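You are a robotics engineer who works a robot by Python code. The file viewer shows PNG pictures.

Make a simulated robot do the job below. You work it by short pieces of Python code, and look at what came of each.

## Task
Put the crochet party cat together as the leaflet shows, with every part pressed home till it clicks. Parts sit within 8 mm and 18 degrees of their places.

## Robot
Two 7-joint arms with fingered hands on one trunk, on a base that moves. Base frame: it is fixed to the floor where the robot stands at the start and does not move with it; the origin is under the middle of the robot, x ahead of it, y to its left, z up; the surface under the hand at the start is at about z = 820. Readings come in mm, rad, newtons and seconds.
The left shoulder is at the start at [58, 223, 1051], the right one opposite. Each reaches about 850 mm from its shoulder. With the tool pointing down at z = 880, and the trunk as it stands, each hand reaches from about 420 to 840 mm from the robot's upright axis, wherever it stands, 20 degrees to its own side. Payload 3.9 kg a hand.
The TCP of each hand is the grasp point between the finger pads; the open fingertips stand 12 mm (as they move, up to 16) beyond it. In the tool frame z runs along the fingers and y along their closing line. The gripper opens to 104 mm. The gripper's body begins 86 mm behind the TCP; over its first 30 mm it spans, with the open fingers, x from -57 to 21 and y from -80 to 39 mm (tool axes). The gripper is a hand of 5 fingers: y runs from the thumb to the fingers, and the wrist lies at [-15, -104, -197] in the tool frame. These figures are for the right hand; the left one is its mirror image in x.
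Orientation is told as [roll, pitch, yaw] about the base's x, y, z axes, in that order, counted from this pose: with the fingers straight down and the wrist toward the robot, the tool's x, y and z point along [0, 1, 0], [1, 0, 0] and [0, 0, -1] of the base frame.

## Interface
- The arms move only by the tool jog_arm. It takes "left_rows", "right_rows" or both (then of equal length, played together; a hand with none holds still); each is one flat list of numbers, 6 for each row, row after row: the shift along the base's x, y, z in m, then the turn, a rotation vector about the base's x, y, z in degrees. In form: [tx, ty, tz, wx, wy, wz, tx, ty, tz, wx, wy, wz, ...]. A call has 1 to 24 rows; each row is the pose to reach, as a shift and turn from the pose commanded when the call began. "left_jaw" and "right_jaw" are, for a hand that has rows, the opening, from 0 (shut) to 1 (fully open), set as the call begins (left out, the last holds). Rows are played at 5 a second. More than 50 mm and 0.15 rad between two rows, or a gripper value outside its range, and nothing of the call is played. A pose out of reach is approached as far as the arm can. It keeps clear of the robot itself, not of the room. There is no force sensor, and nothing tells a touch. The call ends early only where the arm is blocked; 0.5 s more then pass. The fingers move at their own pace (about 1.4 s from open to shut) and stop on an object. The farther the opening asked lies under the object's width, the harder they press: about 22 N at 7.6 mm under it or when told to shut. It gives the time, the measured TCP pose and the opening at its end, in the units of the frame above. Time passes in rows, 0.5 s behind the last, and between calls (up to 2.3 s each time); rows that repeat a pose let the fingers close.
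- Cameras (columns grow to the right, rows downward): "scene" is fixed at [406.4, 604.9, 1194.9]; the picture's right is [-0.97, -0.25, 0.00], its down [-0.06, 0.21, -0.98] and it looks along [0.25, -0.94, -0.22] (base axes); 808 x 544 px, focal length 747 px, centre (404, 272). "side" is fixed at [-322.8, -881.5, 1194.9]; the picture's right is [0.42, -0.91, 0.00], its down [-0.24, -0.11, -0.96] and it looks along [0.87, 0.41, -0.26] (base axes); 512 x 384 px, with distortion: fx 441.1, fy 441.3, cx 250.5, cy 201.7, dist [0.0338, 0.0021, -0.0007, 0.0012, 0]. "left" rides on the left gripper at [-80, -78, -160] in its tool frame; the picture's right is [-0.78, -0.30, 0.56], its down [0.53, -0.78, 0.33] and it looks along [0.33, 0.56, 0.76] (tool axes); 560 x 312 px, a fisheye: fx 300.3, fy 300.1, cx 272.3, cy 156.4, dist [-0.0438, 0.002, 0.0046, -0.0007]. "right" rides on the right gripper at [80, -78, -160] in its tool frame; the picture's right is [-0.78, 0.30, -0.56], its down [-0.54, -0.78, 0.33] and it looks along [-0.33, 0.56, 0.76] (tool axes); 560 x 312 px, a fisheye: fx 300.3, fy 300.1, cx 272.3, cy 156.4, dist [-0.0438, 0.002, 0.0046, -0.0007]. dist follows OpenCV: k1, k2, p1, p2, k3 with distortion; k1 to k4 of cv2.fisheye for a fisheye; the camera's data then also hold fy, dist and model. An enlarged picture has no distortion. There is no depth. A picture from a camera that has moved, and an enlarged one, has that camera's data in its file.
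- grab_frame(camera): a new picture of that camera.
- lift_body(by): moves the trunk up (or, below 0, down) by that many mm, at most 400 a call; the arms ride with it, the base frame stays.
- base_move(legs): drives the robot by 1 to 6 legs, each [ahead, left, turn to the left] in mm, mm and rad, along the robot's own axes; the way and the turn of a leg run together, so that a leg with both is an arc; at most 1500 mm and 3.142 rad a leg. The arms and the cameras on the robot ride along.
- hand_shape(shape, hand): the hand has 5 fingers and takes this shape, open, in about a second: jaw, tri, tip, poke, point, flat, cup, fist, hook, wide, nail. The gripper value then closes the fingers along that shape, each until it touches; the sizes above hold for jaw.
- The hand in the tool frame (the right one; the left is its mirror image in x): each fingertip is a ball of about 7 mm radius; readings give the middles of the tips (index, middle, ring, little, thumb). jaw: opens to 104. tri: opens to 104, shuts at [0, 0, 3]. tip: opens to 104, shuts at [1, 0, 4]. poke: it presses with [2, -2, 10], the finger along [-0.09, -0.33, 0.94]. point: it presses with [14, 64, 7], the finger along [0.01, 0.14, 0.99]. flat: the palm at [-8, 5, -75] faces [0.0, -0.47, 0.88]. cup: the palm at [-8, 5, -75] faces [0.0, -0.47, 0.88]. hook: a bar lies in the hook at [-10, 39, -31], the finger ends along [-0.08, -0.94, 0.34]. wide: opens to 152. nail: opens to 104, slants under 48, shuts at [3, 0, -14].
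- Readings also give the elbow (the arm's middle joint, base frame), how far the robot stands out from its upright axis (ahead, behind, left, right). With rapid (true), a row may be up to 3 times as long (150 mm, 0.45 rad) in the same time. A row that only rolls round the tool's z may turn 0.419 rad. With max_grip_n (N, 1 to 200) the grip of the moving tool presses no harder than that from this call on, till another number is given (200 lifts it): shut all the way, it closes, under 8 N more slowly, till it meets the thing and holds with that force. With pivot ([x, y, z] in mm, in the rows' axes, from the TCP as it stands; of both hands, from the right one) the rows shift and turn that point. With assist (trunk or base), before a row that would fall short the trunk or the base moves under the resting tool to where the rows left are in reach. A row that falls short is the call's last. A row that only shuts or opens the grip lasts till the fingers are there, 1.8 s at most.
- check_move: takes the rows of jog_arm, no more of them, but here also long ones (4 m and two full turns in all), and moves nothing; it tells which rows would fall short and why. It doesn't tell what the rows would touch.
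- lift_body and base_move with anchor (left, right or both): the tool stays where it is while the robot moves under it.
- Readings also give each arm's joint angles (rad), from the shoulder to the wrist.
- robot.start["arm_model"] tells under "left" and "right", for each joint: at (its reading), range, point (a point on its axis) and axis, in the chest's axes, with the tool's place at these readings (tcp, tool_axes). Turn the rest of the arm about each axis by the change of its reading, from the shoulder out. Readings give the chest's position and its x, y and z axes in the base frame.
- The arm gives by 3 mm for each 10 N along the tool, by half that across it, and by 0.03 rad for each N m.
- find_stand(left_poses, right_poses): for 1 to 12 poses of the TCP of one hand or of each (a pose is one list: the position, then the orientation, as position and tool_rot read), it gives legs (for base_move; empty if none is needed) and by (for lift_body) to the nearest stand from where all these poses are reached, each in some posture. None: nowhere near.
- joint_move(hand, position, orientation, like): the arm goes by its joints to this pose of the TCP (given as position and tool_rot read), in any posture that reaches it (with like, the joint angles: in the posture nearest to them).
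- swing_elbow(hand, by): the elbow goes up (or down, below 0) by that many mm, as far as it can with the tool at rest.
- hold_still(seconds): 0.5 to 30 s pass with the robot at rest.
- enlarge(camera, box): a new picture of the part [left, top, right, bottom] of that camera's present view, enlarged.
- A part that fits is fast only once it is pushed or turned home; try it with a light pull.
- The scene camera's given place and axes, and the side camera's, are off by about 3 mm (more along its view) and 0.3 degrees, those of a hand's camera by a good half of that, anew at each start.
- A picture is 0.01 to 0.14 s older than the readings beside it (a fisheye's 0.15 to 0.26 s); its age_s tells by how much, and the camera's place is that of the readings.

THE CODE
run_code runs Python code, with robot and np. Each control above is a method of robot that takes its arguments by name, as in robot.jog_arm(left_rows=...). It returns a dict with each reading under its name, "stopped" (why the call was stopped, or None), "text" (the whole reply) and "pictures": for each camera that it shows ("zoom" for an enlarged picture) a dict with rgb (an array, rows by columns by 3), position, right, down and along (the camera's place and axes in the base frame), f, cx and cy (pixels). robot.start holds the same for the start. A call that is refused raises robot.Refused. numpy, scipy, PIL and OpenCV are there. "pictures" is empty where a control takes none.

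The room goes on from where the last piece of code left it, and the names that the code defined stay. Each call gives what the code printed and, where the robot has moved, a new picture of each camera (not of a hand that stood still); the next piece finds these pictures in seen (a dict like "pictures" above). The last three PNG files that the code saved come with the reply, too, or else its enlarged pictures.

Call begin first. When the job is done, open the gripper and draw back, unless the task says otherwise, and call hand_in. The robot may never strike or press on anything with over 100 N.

Request:
begin()

```text
The code runs in /workdir/runs/start0.
clock: 0.0
left_position: [494.4, -96.2, 1161.5]
left_tool_rot: [0.001, 0.001, 0.0]
left_finger_gap: 103.7
left_shape: jaw
left_fingertips: [[-6.2, 57.8, 3.4], [11.5, 59.0, 4.0], [27.8, 60.4, 0.0], [42.9, 57.0, -19.2], [0.3, -59.6, 2.6]]
left_joint angles: [2.124, -0.133, -0.983, 1.185, 1.052, -2.011, 1.121]
left_elbow: [352.5, 163.8, 1180.7]
right_position: [342.9, -394.8, 1096.0]
right_tool_rot: [0.001, -0.002, 0.001]
right_finger_gap: 103.6
right_shape: jaw
right_fingertips: [[6.0, 57.7, 2.6], [-10.9, 58.7, 3.4], [-27.7, 59.2, 0.7], [-42.5, 57.2, -18.9], [0.4, -58.8, 2.3]]
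right_joint angles: [0.838, 2.129, -0.099, 2.075, 2.044, -1.257, 0.393]
right_elbow: [-33.9, -502.0, 1196.9]
trunk travel left (down, up): [-175.0, 216.0]
robot x, y, heading: [-1.4, 4.3, -0.0]
stands out: [571.0, 424.0, 282.0, 582.0]
chest position: [18.4, -2.3, 1056.6]
chest axes: [[0.9859, 0.0004, -0.1673], [0.0, 1.0, 0.0024], [0.1673, -0.0023, 0.9859]]
at 0 s; pictures: scene, right, left, side
```

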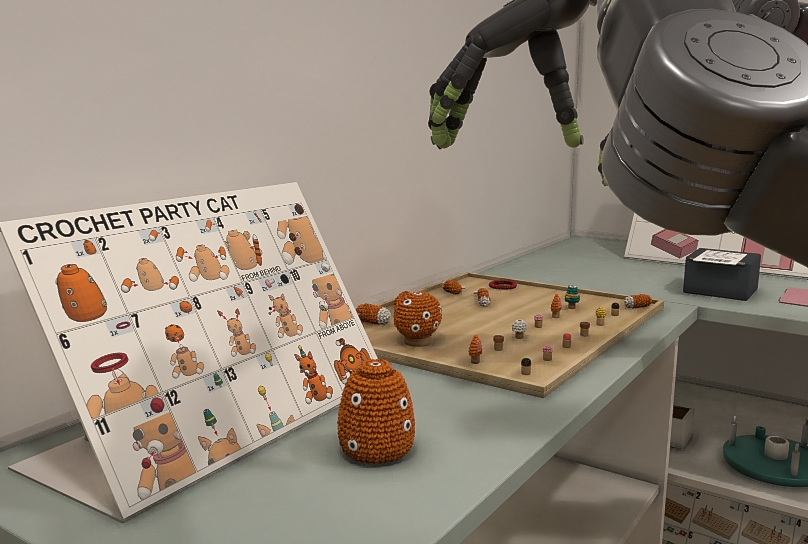

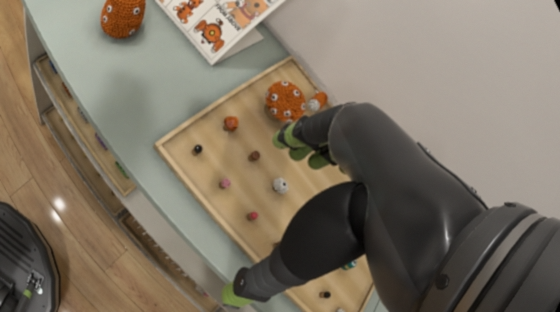

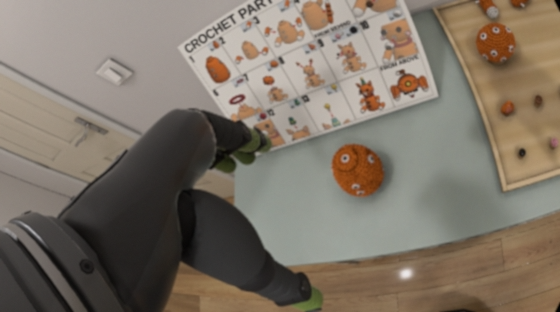

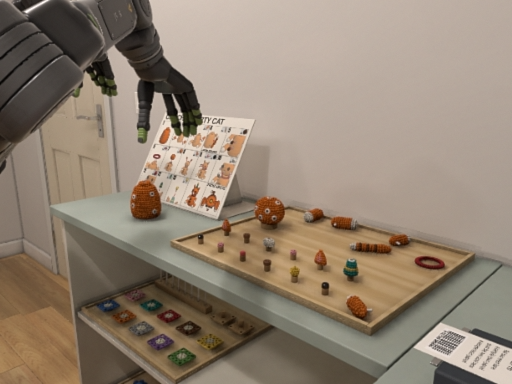

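```python
from PIL import Image
import cv2, json
print(robot.start.keys())
def save(a,name): Image.fromarray(np.asarray(a).astype(np.uint8)).save(name)
z=robot.enlarge(camera="scene", box=[0,180,390,530])
print(z.keys()); print({k:v for k,v in z['pictures']['zoom'].items() if k!='rgb'}, z['pictures']['zoom']['rgb'].shape)
z=robot.enlarge(camera="scene", box=[330,250,680,410])
z=robot.enlarge(camera="side", box=[160,180,490,345])
print(robot.start['arm_model'])
```

```text
dict_keys(['stopped', 'text', 'clock', 'left_position', 'left_tool_rot', 'left_finger_gap', 'left_shape', 'left_fingertips', 'left_joint angles', 'left_elbow', 'right_position', 'right_tool_rot', 'right_finger_gap', 'right_shape', 'right_fingertips', 'right_joint angles', 'right_elbow', 'trunk travel left (down, up)', 'robot x, y, heading', 'stands out', 'chest position', 'chest axes', 'pictures', 'arm_model'])
dict_keys(['stopped', 'text', '1.55 times; it has an f, cx and cy of its own', 'pictures'])
{'position': array([ 406.4,  604.9, 1194.9]), 'right': array([-0.9675, -0.2529,  0.    ]), 'down': array([-0.056 ,  0.214 , -0.9752]), 'along': array([ 0.2467, -0.9435, -0.2212]), 'f': 1161.5, 'cx': 627.9, 'cy': 143.0, 'age_s': 0.069} (544, 808, 3)
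{'left': {'at': [2.12372, -0.13195, -0.98279, 1.1856, 1.05278, -2.01132, 1.12137], 'range': [[-1.15192, 2.96706], [-0.40143, 2.56563], [-2.56563, 2.56563], [0.03491, 2.51327], [-2.86234, 2.86234], [-2.00713, 2.00713], [-3.00197, 3.00197]], 'point': [[39.2, 156.0, 0.2], [39.2, 225.5, 0.0], [122.1, 212.7, 51.2], [307.7, 166.2, 179.2], [322.4, 91.4, 242.0], [314.1, -75.7, 361.6], [354.1, -75.8, 323.8]], 'axis': [[-0.0004, -1.0, 0.0023], [-0.5257, 0.0022, 0.8506], [-0.8432, 0.1307, -0.5215], [0.3752, -0.5517, -0.7449], [0.0401, 0.8125, -0.5816], [-0.6188, -0.4368, -0.6529], [-0.7267, 0.0028, 0.6869]], 'slides': [False, False, False, False, False, False, False], 'tcp': [450.1, -91.4, 184.6], 'tool_axes': [[0.0002, 1.0, -0.0038], [0.986, 0.0004, 0.167], [0.167, -0.0038, -0.986]]}, 'right': {'at': [0.83793, 2.12878, -0.09966, 2.07589, 2.04378, -1.25716, 0.3927], 'range': [[-1.15192, 2.96706], [-0.40143, 2.56563], [-2.56563, 2.56563], [0.03491, 2.51327], [-2.86234, 2.86234], [-2.00713, 2.00713], [-3.00197, 3.00197]], 'point': [[39.1, -151.1, 0.9], [39.0, -220.6, 1.0], [0.3, -303.8, 36.0], [-75.5, -499.2, 131.3], [4.7, -479.2, 185.4], [174.9, -404.1, 273.0], [214.9, -404.2, 235.3]], 'axis': [[-0.0004, -1.0, 0.0023], [-0.6685, -0.0015, -0.7437], [-0.3942, -0.8473, 0.3559], [-0.5611, 0.5286, 0.637], [0.8277, 0.3651, 0.4261], [0.2622, -0.923, 0.2816], [0.7273, -0.0028, -0.6863]], 'slides': [False, False, False, False, False, False, False], 'tcp': [311.0, -389.8, 96.0], 'tool_axes': [[0.0005, 1.0, -0.0036], [0.9858, 0.0001, 0.1678], [0.1678, -0.0036, -0.9858]]}}
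at 0 s; pictures: 002_zoom.png, 003_zoom.png, 004_zoom.png
```

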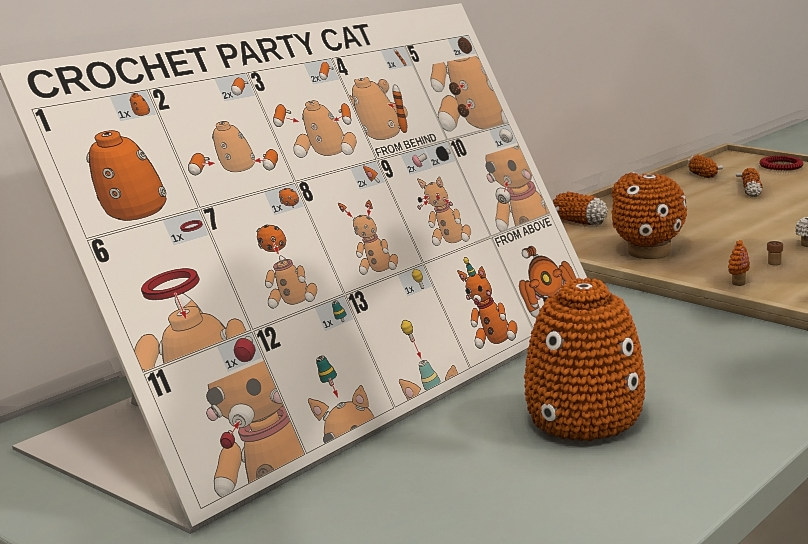

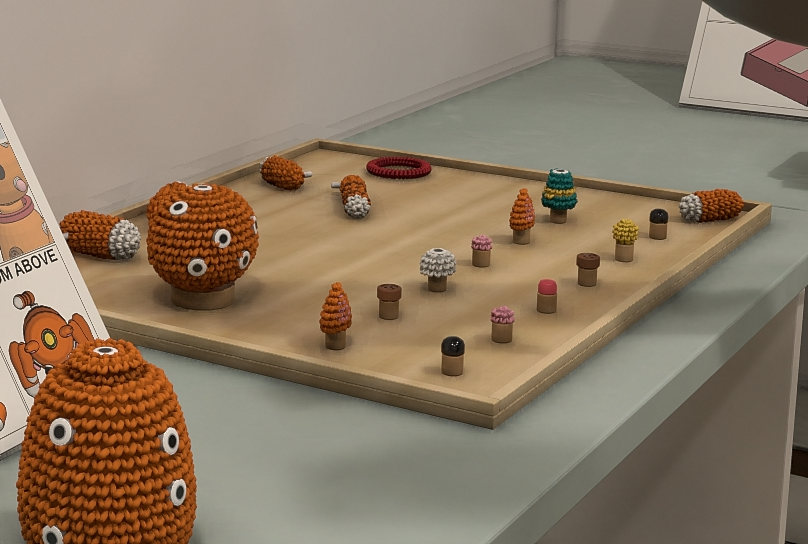

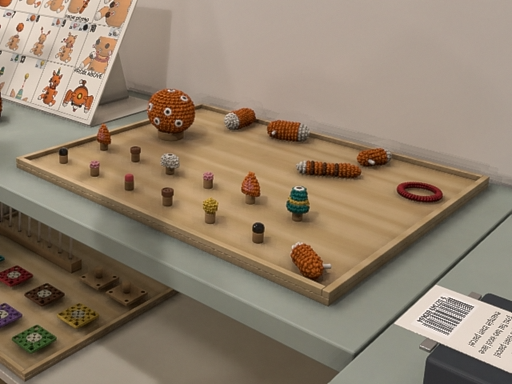

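```python
z=robot.enlarge(camera="scene", box=[20,220,200,341])
z=robot.enlarge(camera="scene", box=[175,190,345,305])
z=robot.enlarge(camera="scene", box=[150,270,350,400])
```

```text
at 0 s; pictures: 005_zoom.png, 006_zoom.png, 007_zoom.png
```

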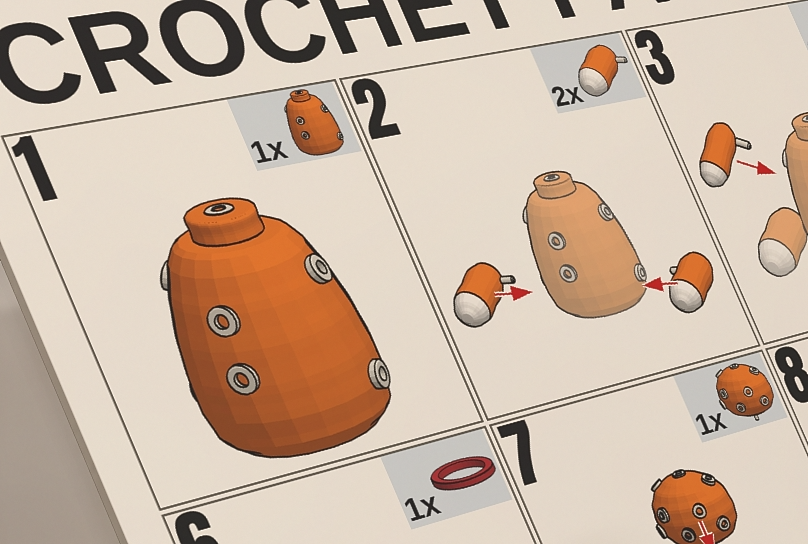

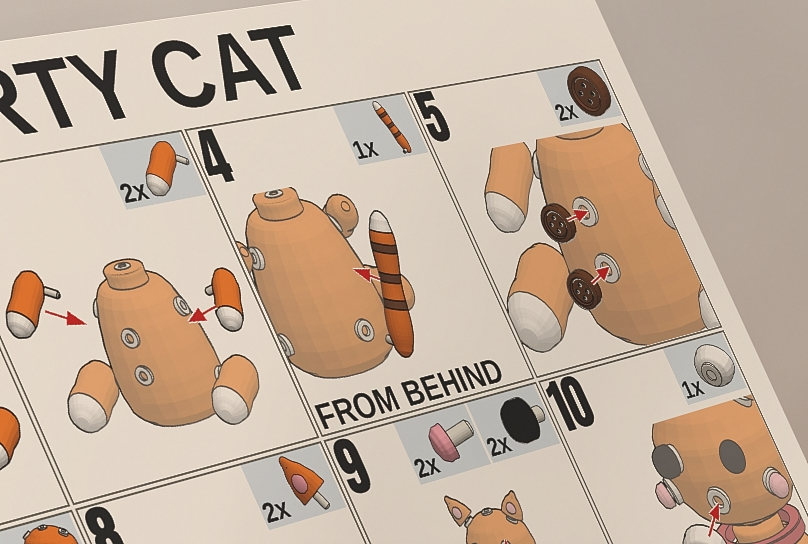

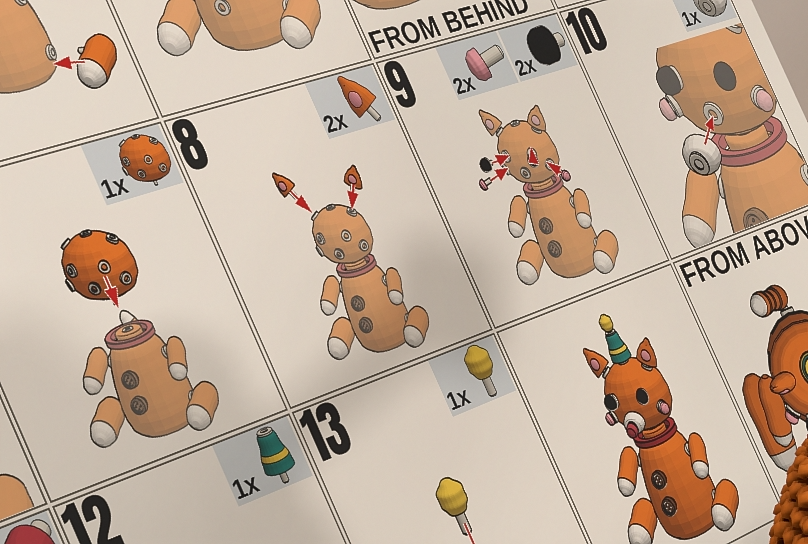

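```python
z=robot.enlarge(camera="scene", box=[60,370,280,520])
z=robot.enlarge(camera="scene", box=[235,310,405,425])
z=robot.enlarge(camera="scene", box=[290,350,470,475])
```

```text
at 0 s; pictures: 008_zoom.png, 009_zoom.png, 010_zoom.png
```

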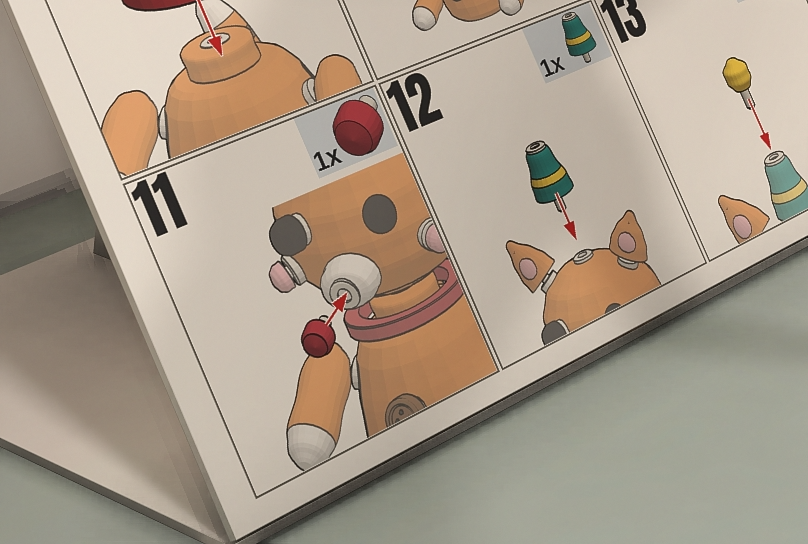

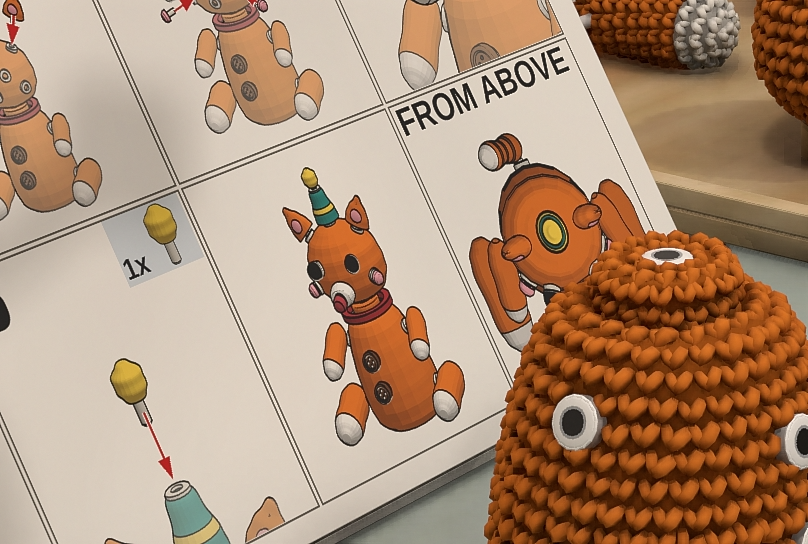

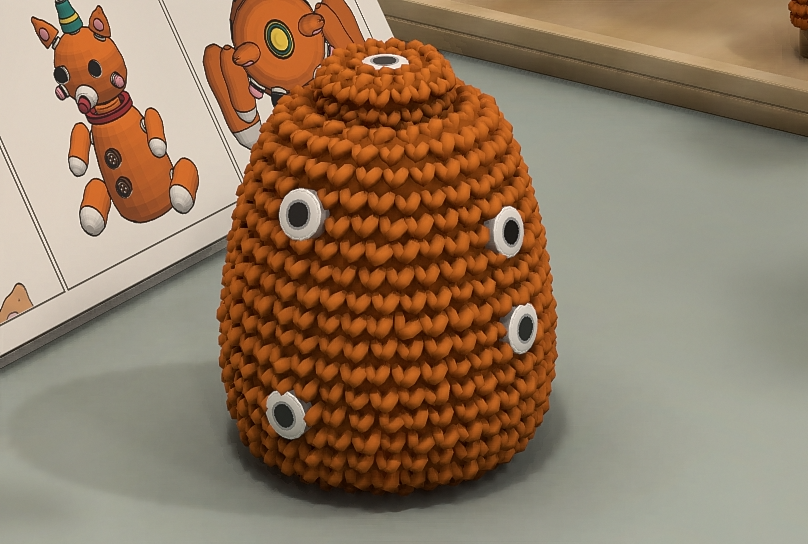

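```python
from scipy.spatial.transform import Rotation as Rot
from scipy.optimize import least_squares
np.set_printoptions(precision=1, suppress=True, linewidth=160)
P0=robot.start['pictures']
for k,v in P0.items(): print(k,{a:b for a,b in v.items() if a!='rgb'})
def zoom(cam,box):
    return robot.enlarge(camera=cam, box=[float(b) for b in box])['pictures']['zoom']
zl=zoom('left',[280,20,460,121])
zl2=zoom('left',[290,130,430,210])
zr=zoom('right',[150,50,400,250])
print({a:b for a,b in zl2.items() if a!='rgb'}, zl2['rgb'].shape)
```

```text
scene {'position': array([ 406.4,  604.9, 1194.9]), 'right': array([-1. , -0.3,  0. ]), 'down': array([-0.1,  0.2, -1. ]), 'along': array([ 0.2, -0.9, -0.2]), 'f': 747.3, 'cx': 404.0, 'cy': 272.0, 'age_s': 0.069}
right {'position': array([ 265.4, -316.2, 1257.2]), 'right': array([ 0.3, -0.8,  0.6]), 'down': array([-0.8, -0.5, -0.3]), 'along': array([ 0.6, -0.3, -0.8]), 'f': 300.3, 'cx': 272.3, 'cy': 156.4, 'fy': 300.1, 'dist': array([-0.,  0.,  0., -0.]), 'model': 'fisheye', 'age_s': 0.222}
left {'position': array([ 417.4, -178.4, 1322.1]), 'right': array([-0.3, -0.8, -0.6]), 'down': array([-0.8,  0.5, -0.3]), 'along': array([ 0.6,  0.3, -0.8]), 'f': 300.3, 'cx': 272.3, 'cy': 156.4, 'fy': 300.1, 'dist': array([-0.,  0.,  0., -0.]), 'model': 'fisheye', 'age_s': 0.235}
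side {'position': array([-322.8, -881.5, 1194.9]), 'right': array([ 0.4, -0.9,  0. ]), 'down': array([-0.2, -0.1, -1. ]), 'along': array([ 0.9,  0.4, -0.3]), 'f': 441.1, 'cx': 250.5, 'cy': 201.7, 'fy': 441.3, 'dist': array([ 0.,  0., -0.,  0.,  0.]), 'model': 'radial', 'age_s': 0.09}
{'position': array([ 417.4, -178.4, 1322.1]), 'right': array([-0.3, -0.8, -0.6]), 'down': array([-0.8,  0.5, -0.3]), 'along': array([ 0.6,  0.3, -0.8]), 'f': 1041.9, 'cx': -61.7, 'cy': 225.6, 'age_s': 0.235} (560, 560, 3)
at 0 s; pictures: 011_zoom.png, 012_zoom.png, 013_zoom.png
```

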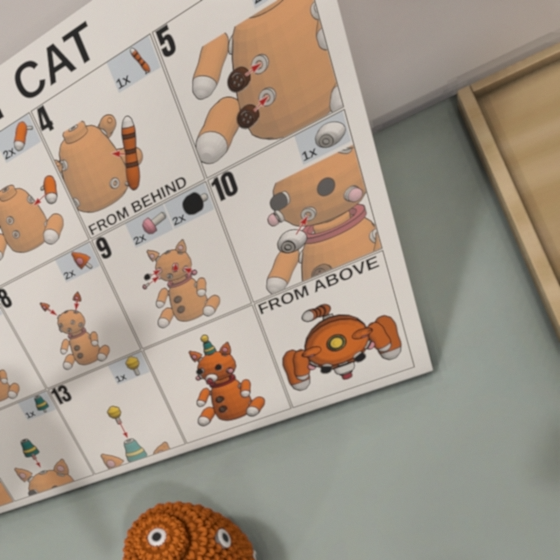

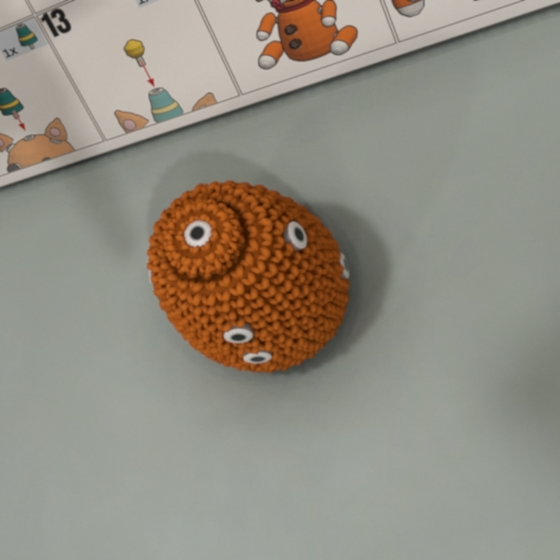

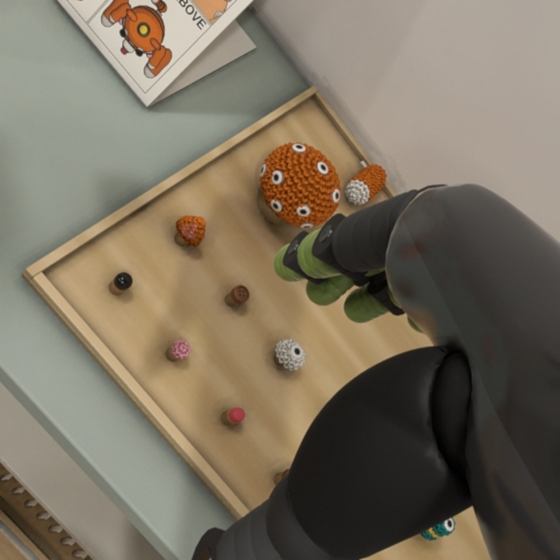

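```python
np.set_printoptions(precision=2, suppress=True, linewidth=160)
lib = r'''
import numpy as np, cv2
from PIL import Image, ImageDraw
from scipy.spatial.transform import Rotation as Rot
from scipy.optimize import least_squares
def A(x): return np.asarray(x,dtype=float)
def unit(v): v=A(v); return v/np.linalg.norm(v)
def camR(p):
    M=np.stack([A(p['right']),A(p['down']),A(p['along'])],1)
    U,S,Vt=np.linalg.svd(M); return U@Vt
def Kof(p): return np.array([[p['f'],0,p['cx']],[0,p.get('fy',p['f']),p['cy']],[0,0,1.]])
def ray(p,u,v):
    m=p.get('model')
    pt=np.array([[[u,v]]],float)
    if m=='fisheye': x,y=cv2.fisheye.undistortPoints(pt,Kof(p),A(p['dist']))[0,0]
    elif m: x,y=cv2.undistortPoints(pt,Kof(p),A(p['dist']))[0,0]
    else: x,y=(u-p['cx'])/p['f'],(v-p['cy'])/p['f']
    return A(p['position']), unit(camR(p)@[x,y,1])
def proj(p,P):
    P=A(P); one=P.ndim==1; P=np.atleast_2d(P)
    c=(P-A(p['position']))@camR(p)
    m=p.get('model')
    if m=='fisheye':
        r=np.hypot(c[:,0],c[:,1]); th=np.arctan2(r,c[:,2]); k=A(p['dist'])
        td=th*(1+k[0]*th**2+k[1]*th**4+k[2]*th**6+k[3]*th**8)
        uv=np.stack([p['f']*td*c[:,0]/r+p['cx'],p['fy']*td*c[:,1]/r+p['cy']],1)
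    elif m: uv=cv2.projectPoints(c.reshape(-1,1,3),np.zeros(3),np.zeros(3),Kof(p),A(p['dist']))[0].reshape(-1,2)
    else: uv=np.stack([p['f']*c[:,0]/c[:,2]+p['cx'],p['f']*c[:,1]/c[:,2]+p['cy']],1)
    return uv[0] if one else uv
def tri(*obs):
    M=np.zeros((3,3)); b=np.zeros(3); rs=[]
    for p,u,v in obs:
        o,d=ray(p,u,v); Q=np.eye(3)-np.outer(d,d); M+=Q; b+=Q@o; rs.append((o,Q))
    X=np.linalg.solve(M,b)
    return X, np.array([np.linalg.norm(Q@(X-o)) for o,Q in rs])
def onz(p,u,v,z):
    o,d=ray(p,u,v); return o+d*(z-o[2])/d[2]
def onplane(p,u,v,P,n):
    o,d=ray(p,u,v); n=A(n); return o+d*((A(P)-o)@n)/(d@n)
def save(a,name): Image.fromarray(np.asarray(a).astype(np.uint8)).save(name)
'''
open('lib.py','w').write(lib); exec(lib)
S=P0['scene'];D=P0['side'];L=P0['left'];R=P0['right']
print('neck',tri((S,378,364),(zl2,197,233)))
print('btn up',tri((S,404,403),(zl2,238,335)))
print('btn lo',tri((S,407,424),(zl2,257,358)))
print('head top',tri((S,417,292),(D,270,197),(zr,299,148)))
for n,s,d in [('eye1',(526,363),(200,237)),('cheek1',(547,349),(220,245)),('nose',(567,337),(242,254)),('btn1',(584,325),(267,262)),('pom',(601,312),(294,271)),('eye2',(615,305),(325,285)),
 ('ear1',(475,345),(226,227)),('btn2',(498,337),(246,235)),('muzzle',(519,325),(269,243)),('cheek2',(539,317),(293,252)),('ear2',(556,303),(320,258)),('hat',(572,294),(351,268)),('ring',(503,284),(430,262)),('limbA',(638,301),(357,306))]:
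    print(n,*tri((S,*s),(D,*d)))
print('tray corners',[onz(D,*c,830) for c in [(172,242),(370,328),(475,255),(290,207)]])
print('table', onz(S,660,330,820),onz(S,470,543,820), onz(D,52,208,820), onz(D,384,372,820), onz(D,502,263,820))
print('leaflet',onz(S,122,521,820),onz(S,10,467,820),onz(L,439,97,820))
```

```text
neck (array([ 624.48, -114.18,  925.54]), array([1.8, 1.8]))
btn up (array([ 592.07, -102.2 ,  889.14]), array([0.86, 0.86]))
btn lo (array([ 587.94, -100.66,  866.46]), array([0.36, 0.36]))
head top (array([ 671.14, -456.56,  911.64]), array([ 8.34, 14.32, 16.49]))
eye1 [ 490.76 -373.76  849.3 ] [1.55 1.55]
cheek1 [ 466.87 -439.38  849.32] [0.87 0.87]
nose [ 441.62 -505.17  848.97] [0.76 0.76]
btn1 [ 418.6  -570.7   851.17] [1.47 1.47]
pom [ 392.62 -636.02  855.87] [0.73 0.73]
eye2 [ 368.99 -701.48  851.98] [0.47 0.47]
ear1 [ 564.96 -402.82  857.21] [0.86 0.86]
btn2 [ 541.21 -466.8   852.7 ] [0.65 0.65]
muzzle [ 516.91 -534.51  852.86] [0.01 0.01]
cheek2 [ 491.36 -598.75  850.85] [1.13 1.13]
ear2 [ 467.7  -663.41  858.63] [0.3 0.3]
hat [ 443.45 -729.56  859.65] [0.24 0.24]
ring [ 583.43 -857.55  840.19] [1.13 1.13]
limbA [ 328.03 -765.27  846.04] [1.15 1.15]
tray corners [array([ 482.95, -302.19,  830.  ]), array([ 300.44, -792.11,  830.  ]), array([ 695.03, -941.06,  830.  ]), array([ 881.34, -450.68,  830.  ])]
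table [ 293.88 -674.98  820.  ] [498.3   25.62 820.  ] [597.17 214.41 820.  ] [ 215.55 -826.3   820.  ] [ 697.65 -992.6   820.  ]
leaflet [813.52  71.71 820.  ] [991.3   10.41 820.  ] [ 678.41 -315.53  820.  ]
at 0 s; pictures: none, as the robot has not moved
```

```python
import time
z1=zoom('side',[295,195,425,270])
z2=zoom('scene',[345,265,525,345])
z3=zoom('side',[305,245,395,325])
for z in (z1,z2,z3): print(z['rgb'].shape,z['f'],z['cx'],z['cy'])
```

```text
(384, 512, 3) 1752.2 -176.6 69.7
(544, 808, 3) 3354.6 264.8 123.9
(384, 512, 3) 2122.9 -220.8 -207.5
at 0 s; pictures: 014_zoom.png, 015_zoom.png, 016_zoom.png
```

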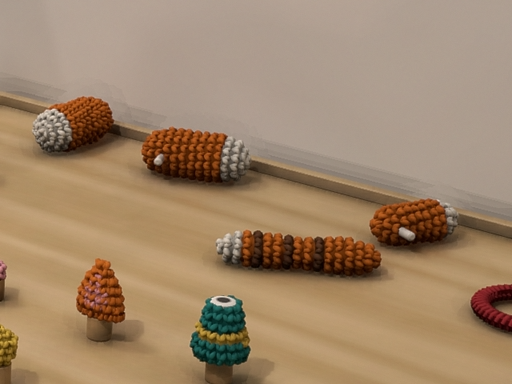

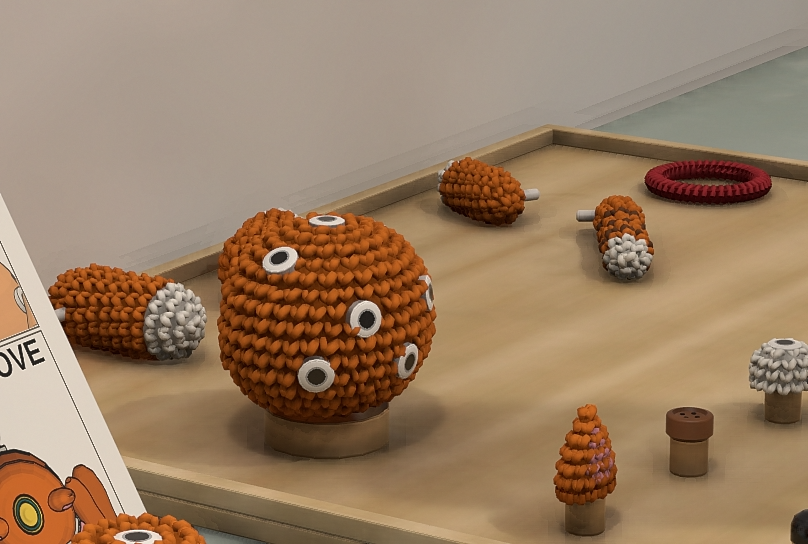

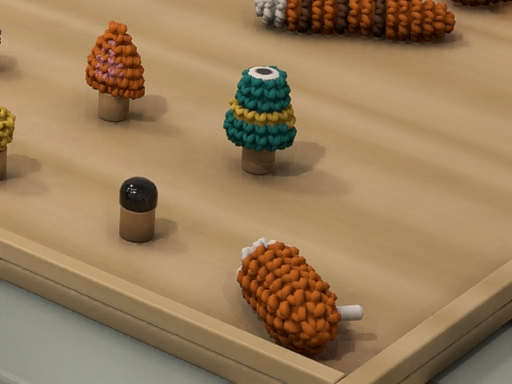

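```python
lib2 = r'''
R0=np.array([[0,1,0],[1,0,0],[0,0,-1.]]).T
def rpy2R(rpy): return Rot.from_euler('xyz',rpy).as_matrix()@R0
def R2rpy(R): 
    import warnings
    with warnings.catch_warnings():
        warnings.simplefilter('ignore'); return Rot.from_matrix(R@R0.T).as_euler('xyz')
def rv(axis,deg): return Rot.from_rotvec(unit(axis)*np.radians(deg)).as_matrix()
def Rz(d): return rv([0,0,1],d)
def Ry(d): return rv([0,1,0],d)
def Rx(d): return rv([1,0,0],d)
def ang(a,b): return np.degrees(np.arccos(np.clip(unit(a)@unit(b),-1,1)))
def rang(Ra,Rb): return np.degrees(np.linalg.norm(Rot.from_matrix(Ra@Rb.T).as_rotvec()))
def upd(r):
    for k,v in r.items():
        if k not in ('pictures',): ST[k]=v
    if r.get('pictures'): PIC.update(r['pictures'])
    if r.get('stopped'): print('STOPPED:',r['stopped'])
    return r
def pose(h): return A(ST[h+'_position']), rpy2R(ST[h+'_tool_rot'])
def sync(h=None):
    for k in ([h] if h else ['left','right']): CMD[k]=pose(k)
def interp(p0,Ra,p1,Rb,step,astep):
    w=Rot.from_matrix(Rb@Ra.T).as_rotvec()
    n=int(max(1,np.ceil(np.linalg.norm(p1-p0)/step-1e-6),np.ceil(np.degrees(np.linalg.norm(w))/astep-1e-6)))
    return [(p0+(p1-p0)*i/n, Rot.from_rotvec(w*i/n).as_matrix()@Ra) for i in range(1,n+1)]
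def rows_of(h,poses):
    p0,Ra=CMD[h]; out=[]
    for p,R in poses: out+=list((p-p0)/1000)+list(np.degrees(Rot.from_matrix(R@Ra.T).as_rotvec()))
    return [float(x) for x in out]
def play(h,poses,jaw=None,**kw):
    for i in range(0,len(poses),24):
        ch=poses[i:i+24]; a={h+'_rows':rows_of(h,ch)}
        if jaw is not None and i==0: a[h+'_jaw']=float(jaw)
        r=upd(robot.jog_arm(**a,**kw))
        CMD[h]=(ch[-1][0].copy(),ch[-1][1].copy())
        if r.get('stopped'):
            sync(h); print(r['text'][:600]); return False
        p,R=pose(h)
        if np.linalg.norm(p-CMD[h][0])>8 or rang(R,CMD[h][1])>5:
            print('FAR FROM COMMAND',p-CMD[h][0],rang(R,CMD[h][1])); print(r['text'][:400]); sync(h); return False
    return True
def path(h,wps,step=30,astep=6,jaw=None,**kw):
    p0,Ra=CMD[h]; poses=[]
    for p,R in wps:
        p=p0 if p is None else A(p); R=Ra if R is None else R
        poses+=interp(p0,Ra,p,R,step,astep); p0,Ra=p,R
    return play(h,poses,jaw,**kw)
def move(h,p=None,R=None,**kw): return path(h,[(p,R)],**kw)
def rel(h,d,**kw): return move(h,CMD[h][0]+A(d),None,**kw)
def grip(h,jaw,n=1,**kw): return play(h,[CMD[h]]*n,jaw,**kw)
def shape(h,s): return upd(robot.hand_shape(shape=s,hand=h))
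def zoom(cam,box): return robot.enlarge(camera=cam, box=[float(b) for b in box])['pictures']['zoom']
def frame(cam):
    PIC[cam]=robot.grab_frame(camera=cam)['pictures'][cam]; return PIC[cam]
def stat(h):
    p,R=pose(h); print(h,'pos',p,'rpy',np.degrees(ST[h+'_tool_rot']),'gap',ST[h+'_finger_gap'],'err',p-CMD[h][0],round(rang(R,CMD[h][1]),2),'q',ST[h+'_joint angles'])
def montage(ims,name,cols=3,w=None):
    ims=[np.asarray(i) for i in ims]
    if w: ims=[cv2.resize(i,(w,int(i.shape[0]*w/i.shape[1])),interpolation=cv2.INTER_AREA) for i in ims]
    H=max(i.shape[0] for i in ims); W=max(i.shape[1] for i in ims); rws=(len(ims)+cols-1)//cols
    M=np.full((H*rws,W*min(cols,len(ims)),3),255,np.uint8)
    for k,i in enumerate(ims): M[(k//cols)*H:(k//cols)*H+i.shape[0],(k%cols)*W:(k%cols)*W+i.shape[1]]=i
    save(M,name)
'''
open('lib2.py','w').write(lib2); exec(lib2)
ST={};PIC={};CMD={}
upd(robot.start); sync()
r=robot.check_move(left_rows=rows_of('left',[(A([540,40,1060]),R0)]))
print(r['text'])
```

```text
every row is in reach
left fingertips at the last pose, as now bent (base frame): [[597.0, 35.0, 1059.0], [598.0, 52.0, 1058.0], [599.0, 69.0, 1062.0], [596.0, 84.0, 1081.0], [480.0, 41.0, 1060.0]]
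at 0 s; pictures: scene, side
```

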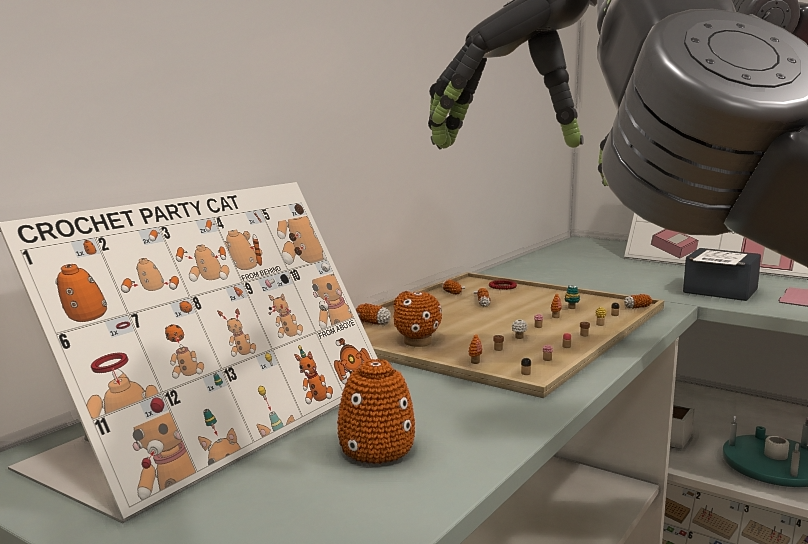

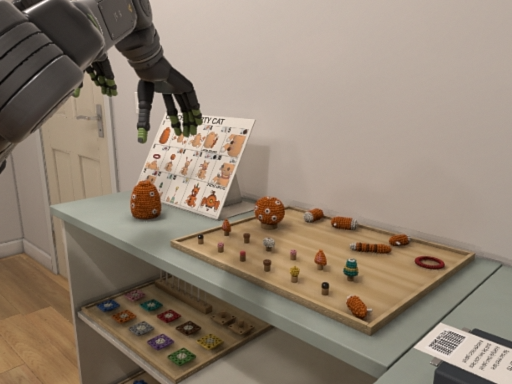

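```python
move('left',[540,40,1060],R0); stat('left')
ims=[];HS={}
for s in ['jaw','tri','tip','nail']:
    r=shape('left',s)
    for j in [0.3,0.0]:
        grip('left',j)
        z=zoom('scene',[200,0,520,290]); ims.append(z['rgb'][:,100:708]); HS[(s,j)]=(z,pose('left'),ST['left_fingertips'],PIC.get('left'))
        print(s,j,ST['left_finger_gap'],ST['left_fingertips'])
montage(ims,'m.png',cols=4,w=400)
```

```text
left pos [ 538.1   42.6 1065.2] rpy [0.06 0.06 0.  ] gap 103.7 err [-1.9  2.6  5.2] 0.08 q [2.039, 0.387, -1.302, 1.635, 1.262, -1.719, 1.182]
jaw 0.3 29.4 [[-5.8, 22.9, 4.3], [11.1, 22.1, 4.1], [26.5, 22.5, -0.3], [43.3, 24.8, -11.5], [-0.4, -22.0, 2.5]]
jaw 0.0 0.0 [[-6.6, 2.4, 3.3], [11.0, 3.6, 3.4], [27.4, 3.9, 1.4], [42.2, 6.3, -11.8], [1.2, -4.3, 1.5]]
tri 0.3 28.2 [[-7.9, 23.3, 4.1], [9.7, 22.3, 3.7], [24.3, -6.5, -54.7], [35.7, -7.4, -61.4], [0.3, -22.9, 2.5]]
tri 0.0 0.0 [[-9.1, 3.9, 3.6], [7.6, 2.0, 3.0], [24.5, -6.7, -56.3], [36.1, -8.0, -64.4], [-0.2, -3.3, 2.3]]
tip 0.3 30.3 [[0.4, 21.9, 4.5], [8.1, -3.7, -46.9], [24.1, -7.6, -54.2], [35.4, -8.0, -62.1], [0.1, -23.3, 3.3]]
tip 0.0 0.1 [[-1.8, 5.2, 3.8], [8.1, -3.7, -46.9], [24.6, -6.7, -54.8], [35.4, -8.0, -62.1], [-0.3, -8.0, 4.3]]
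nail 0.3 30.9 [[-1.9, 22.1, -14.5], [8.7, -3.3, -46.1], [25.2, -6.7, -55.3], [37.2, -8.8, -61.0], [-1.8, -24.0, -15.3]]
nail 0.0 0.0 [[-3.7, 3.6, -13.5], [8.7, -3.3, -46.1], [25.2, -6.7, -55.3], [35.7, -7.9, -62.0], [-2.4, -6.6, -14.7]]
at 20 s; pictures: scene, left, side, m.png
```

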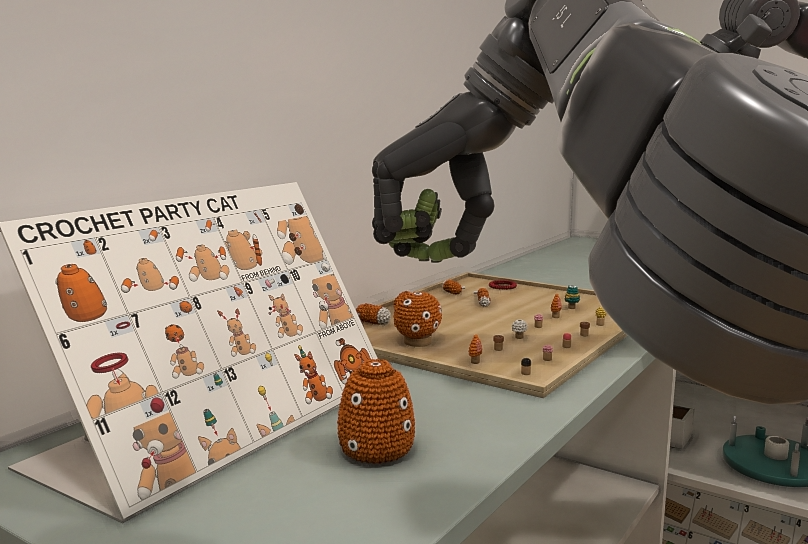

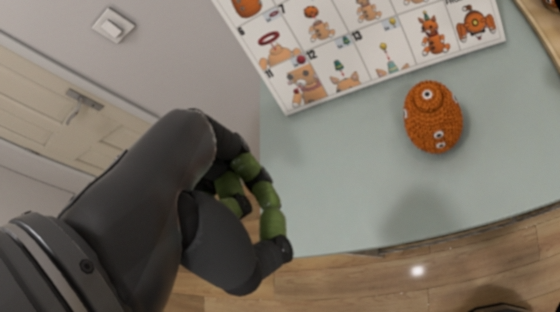

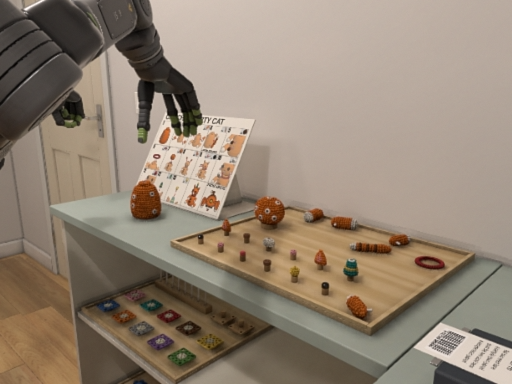

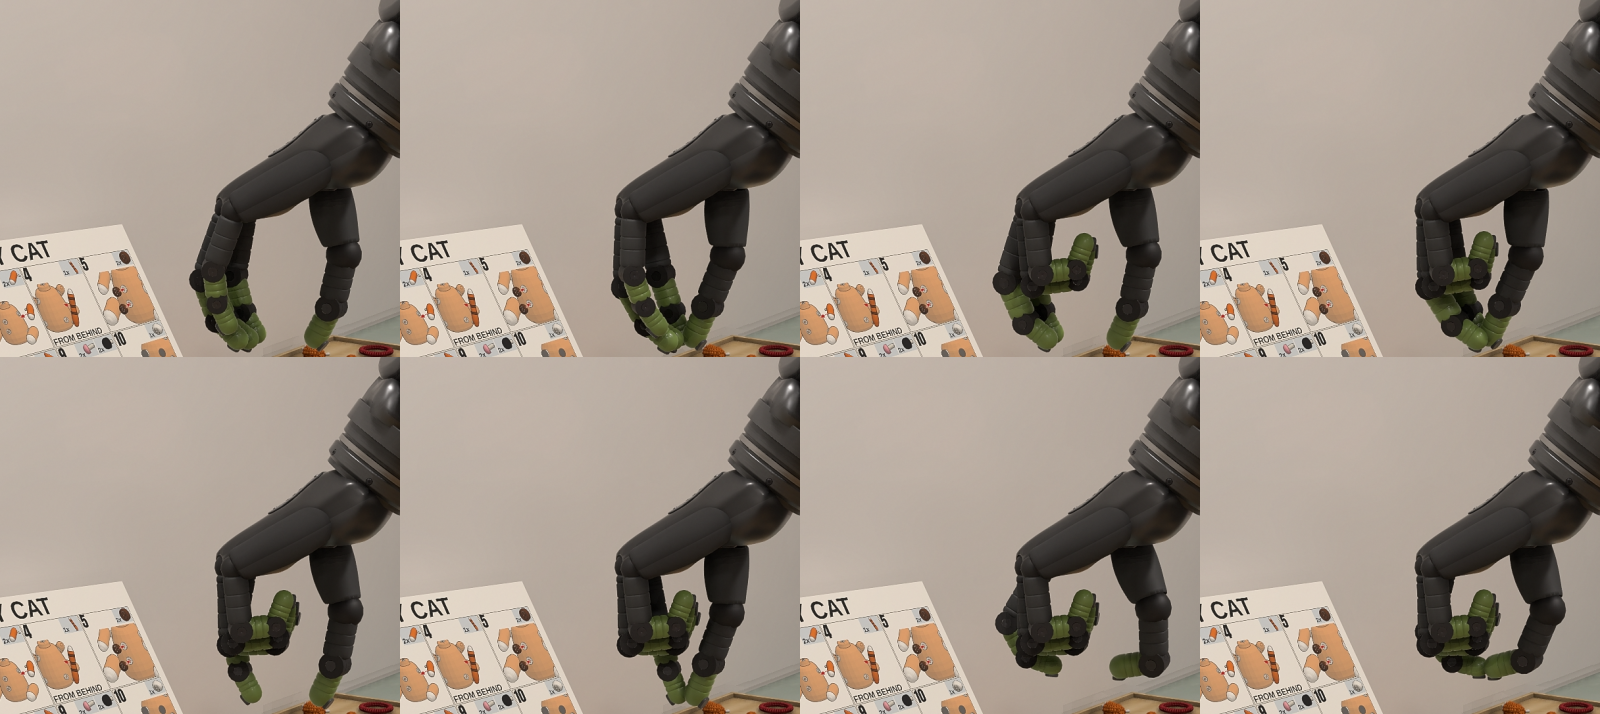

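```python
stat('left'); print(ST['text'])
shape('left','tip'); grip('left',0.15); stat('left')
za=zoom('left',[380,70,490,160]); zb=zoom('left',[410,0,520,70]); zc=zoom('left',[200,140,330,270])
```

```text
left pos [ 538.1   42.4 1065.1] rpy [0.06 0.06 0.  ] gap 0.0 err [-1.9  2.4  5.1] 0.08 q [2.039, 0.387, -1.302, 1.635, 1.262, -1.719, 1.182]
clock: 20.2
left_position: [538.1, 42.4, 1065.1]
left_tool_rot: [0.001, 0.001, 0.0]
left_finger_gap: 0.0
left_shape: nail
left_fingertips: [[-3.7, 3.6, -13.5], [8.7, -3.3, -46.1], [25.2, -6.7, -55.3], [35.7, -7.9, -62.0], [-2.4, -6.6, -14.7]]
left_joint angles: [2.039, 0.387, -1.302, 1.635, 1.262, -1.719, 1.182]
left_elbow: [349.5, 328.7, 1151.9]
right_position: [342.9, -395.1, 1095.9]
right_tool_rot: [0.001, 0.0, 0.001]
right_finger_gap: 103.8
right_shape: jaw
right_fingertips: [[6.0, 57.7, 2.6], [-10.9, 58.7, 3.4], [-27.7, 59.2, 0.7], [-42.5, 57.2, -18.9], [0.4, -58.8, 2.3]]
right_joint angles: [0.838, 2.126, -0.113, 2.08, 2.037, -1.25, 0.391]
right_elbow: [-31.1, -501.4, 1197.3]
left joints allow a turn about the tool's z of: [2.269, -1.571]
trunk travel left (down, up): [-175.0, 216.0]
robot x, y, heading: [-1.4, 4.3, -0.0]
stands out: [588.0, 423.0, 397.0, 582.0]
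chest position: [17.7, -1.8, 1060.6]
chest axes: [[0.9866, 0.0002, -0.1631], [0.0, 1.0, 0.0015], [0.1631, -0.0015, 0.9866]]
left pos [ 538.1   42.4 1065.1] rpy [0.06 0.06 0.  ] gap 12.7 err [-1.9  2.4  5.1] 0.08 q [2.039, 0.387, -1.302, 1.635, 1.262, -1.719, 1.182]
at 23 s; pictures: scene, left, side, 043_zoom.png, 044_zoom.png, 045_zoom.png
```

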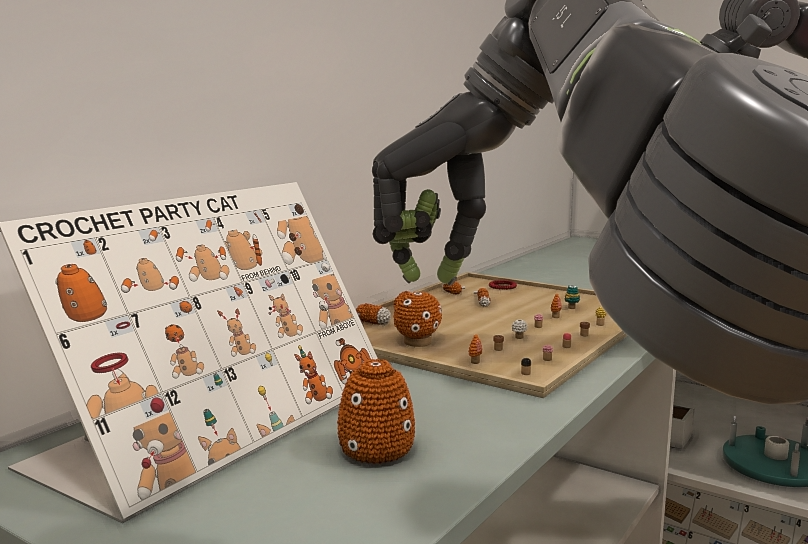

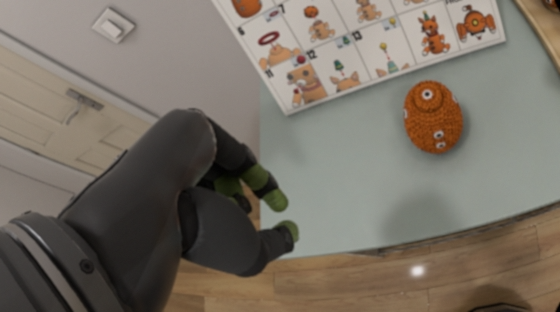

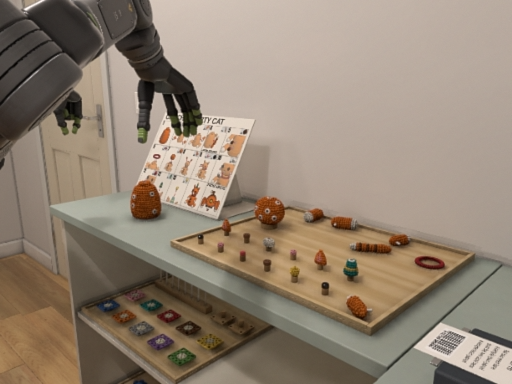

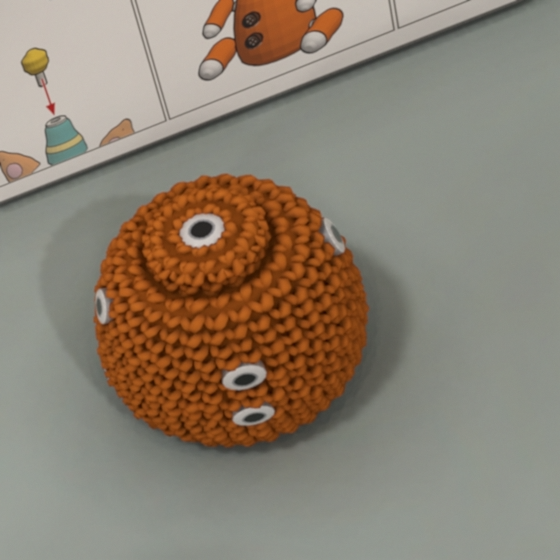

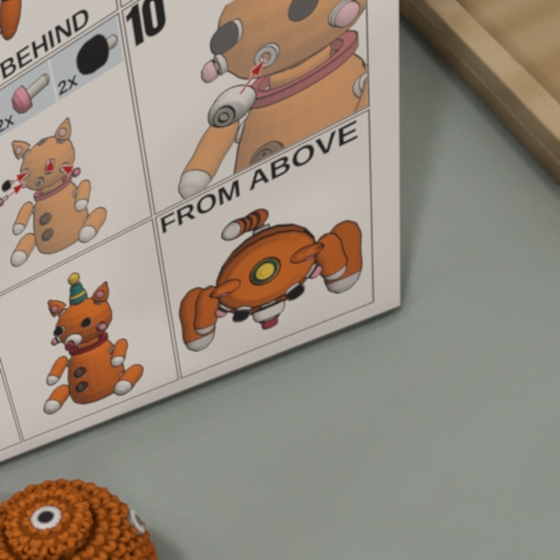

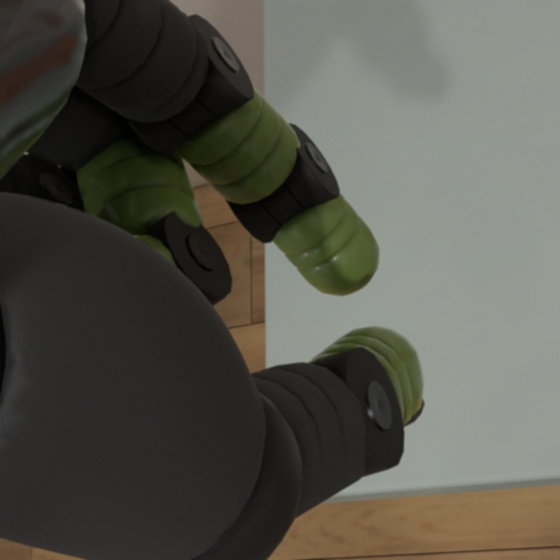

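```python
zA=zoom('scene',[235,310,405,425]); 
# grid corners seen in scene zoom zA and left zoom zb
c1,e1=tri((zA,389,107),(zb,156,219)); c2,e2=tri((zA,563,36),(zb,370,108)); 
zl0=zl
c3,e3=tri((zA,319,505),(zl0,185,442)); c4,e4=tri((zA,180,187),(zl0,145,350))
c5,e5=tri((S,21,250),(L,190,57)); c6,e6=tri((S,301,203),(zl0,350,-12))
print(c1,e1,c2,e2,c3,e3,c4,e4,c5,e5)
pts=np.array([c1,c2,c3,c4,c5]); cc=pts.mean(0); n=np.linalg.svd(pts-cc)[2][2]; n*=np.sign(n[2]); print(n)
# refine the plane so that grid is rectangular
zz=zoom('scene',[0,180,390,530])
g=[(zz,33,108),(zz,467,35),(zz,200,509)]
tl,tr_,bl=[onplane(*a,cc,n) for a in g]
print(tl,tr_,bl,np.linalg.norm(tr_-tl),np.linalg.norm(bl-tl),ang(tr_-tl,bl-tl))
ex=unit(tr_-tl); ey=unit(np.cross(ex,n)); ey*=np.sign(ey@(bl-tl))
LW=np.linalg.norm(tr_-tl); LH=(bl-tl)@ey
def panel(i,j,cam='scene',px=520):
    o=tl+ex*LW*j/5+ey*LH*i/3
    cs=np.array([o,o+ex*LW/5,o+ey*LH/3,o+ex*LW/5+ey*LH/3]); uv=proj(PIC[cam],cs)
    z=zoom(cam,[max(0,uv[:,0].min()-3),max(0,uv[:,1].min()-3),uv[:,0].max()+3,uv[:,1].max()+3])
    h=int(px*(LH/3)/(LW/5)); U,V=np.meshgrid(np.arange(px),np.arange(h))
    P=o+U[...,None]*ex*LW/5/px+V[...,None]*ey*LW/5/px
    m=proj(z,P.reshape(-1,3)).reshape(h,px,2).astype(np.float32)
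    return cv2.remap(z['rgb'],m[...,0],m[...,1],cv2.INTER_CUBIC)
PAN={(i,j):panel(i,j) for i in range(3) for j in range(5)}
montage([PAN[0,0],PAN[0,1],PAN[0,2],PAN[0,3],PAN[0,4],PAN[1,0]],'a.png')
montage([PAN[1,1],PAN[1,2],PAN[1,3],PAN[1,4],PAN[2,3],panel(2,4,'left')],'b.png')
```

```text
[ 739.43 -235.57  913.6 ] [0.35 0.35] [ 715.73 -308.9   914.5 ] [0.84 0.84] [ 729.49 -154.66  836.4 ] [1.17 1.17] [ 769.08 -169.45  910.03] [0.26 0.26] [ 927.91   29.03 1058.18] [1.8 1.8]
[-0.82  0.32  0.47]
[ 929.06   28.47 1060.12] [ 793.36 -326.04 1064.01] [811.06  63.77 829.59] 379.6141473365745 261.36322061821505 88.49763701991284
at 23 s; pictures: a.png, b.png
```

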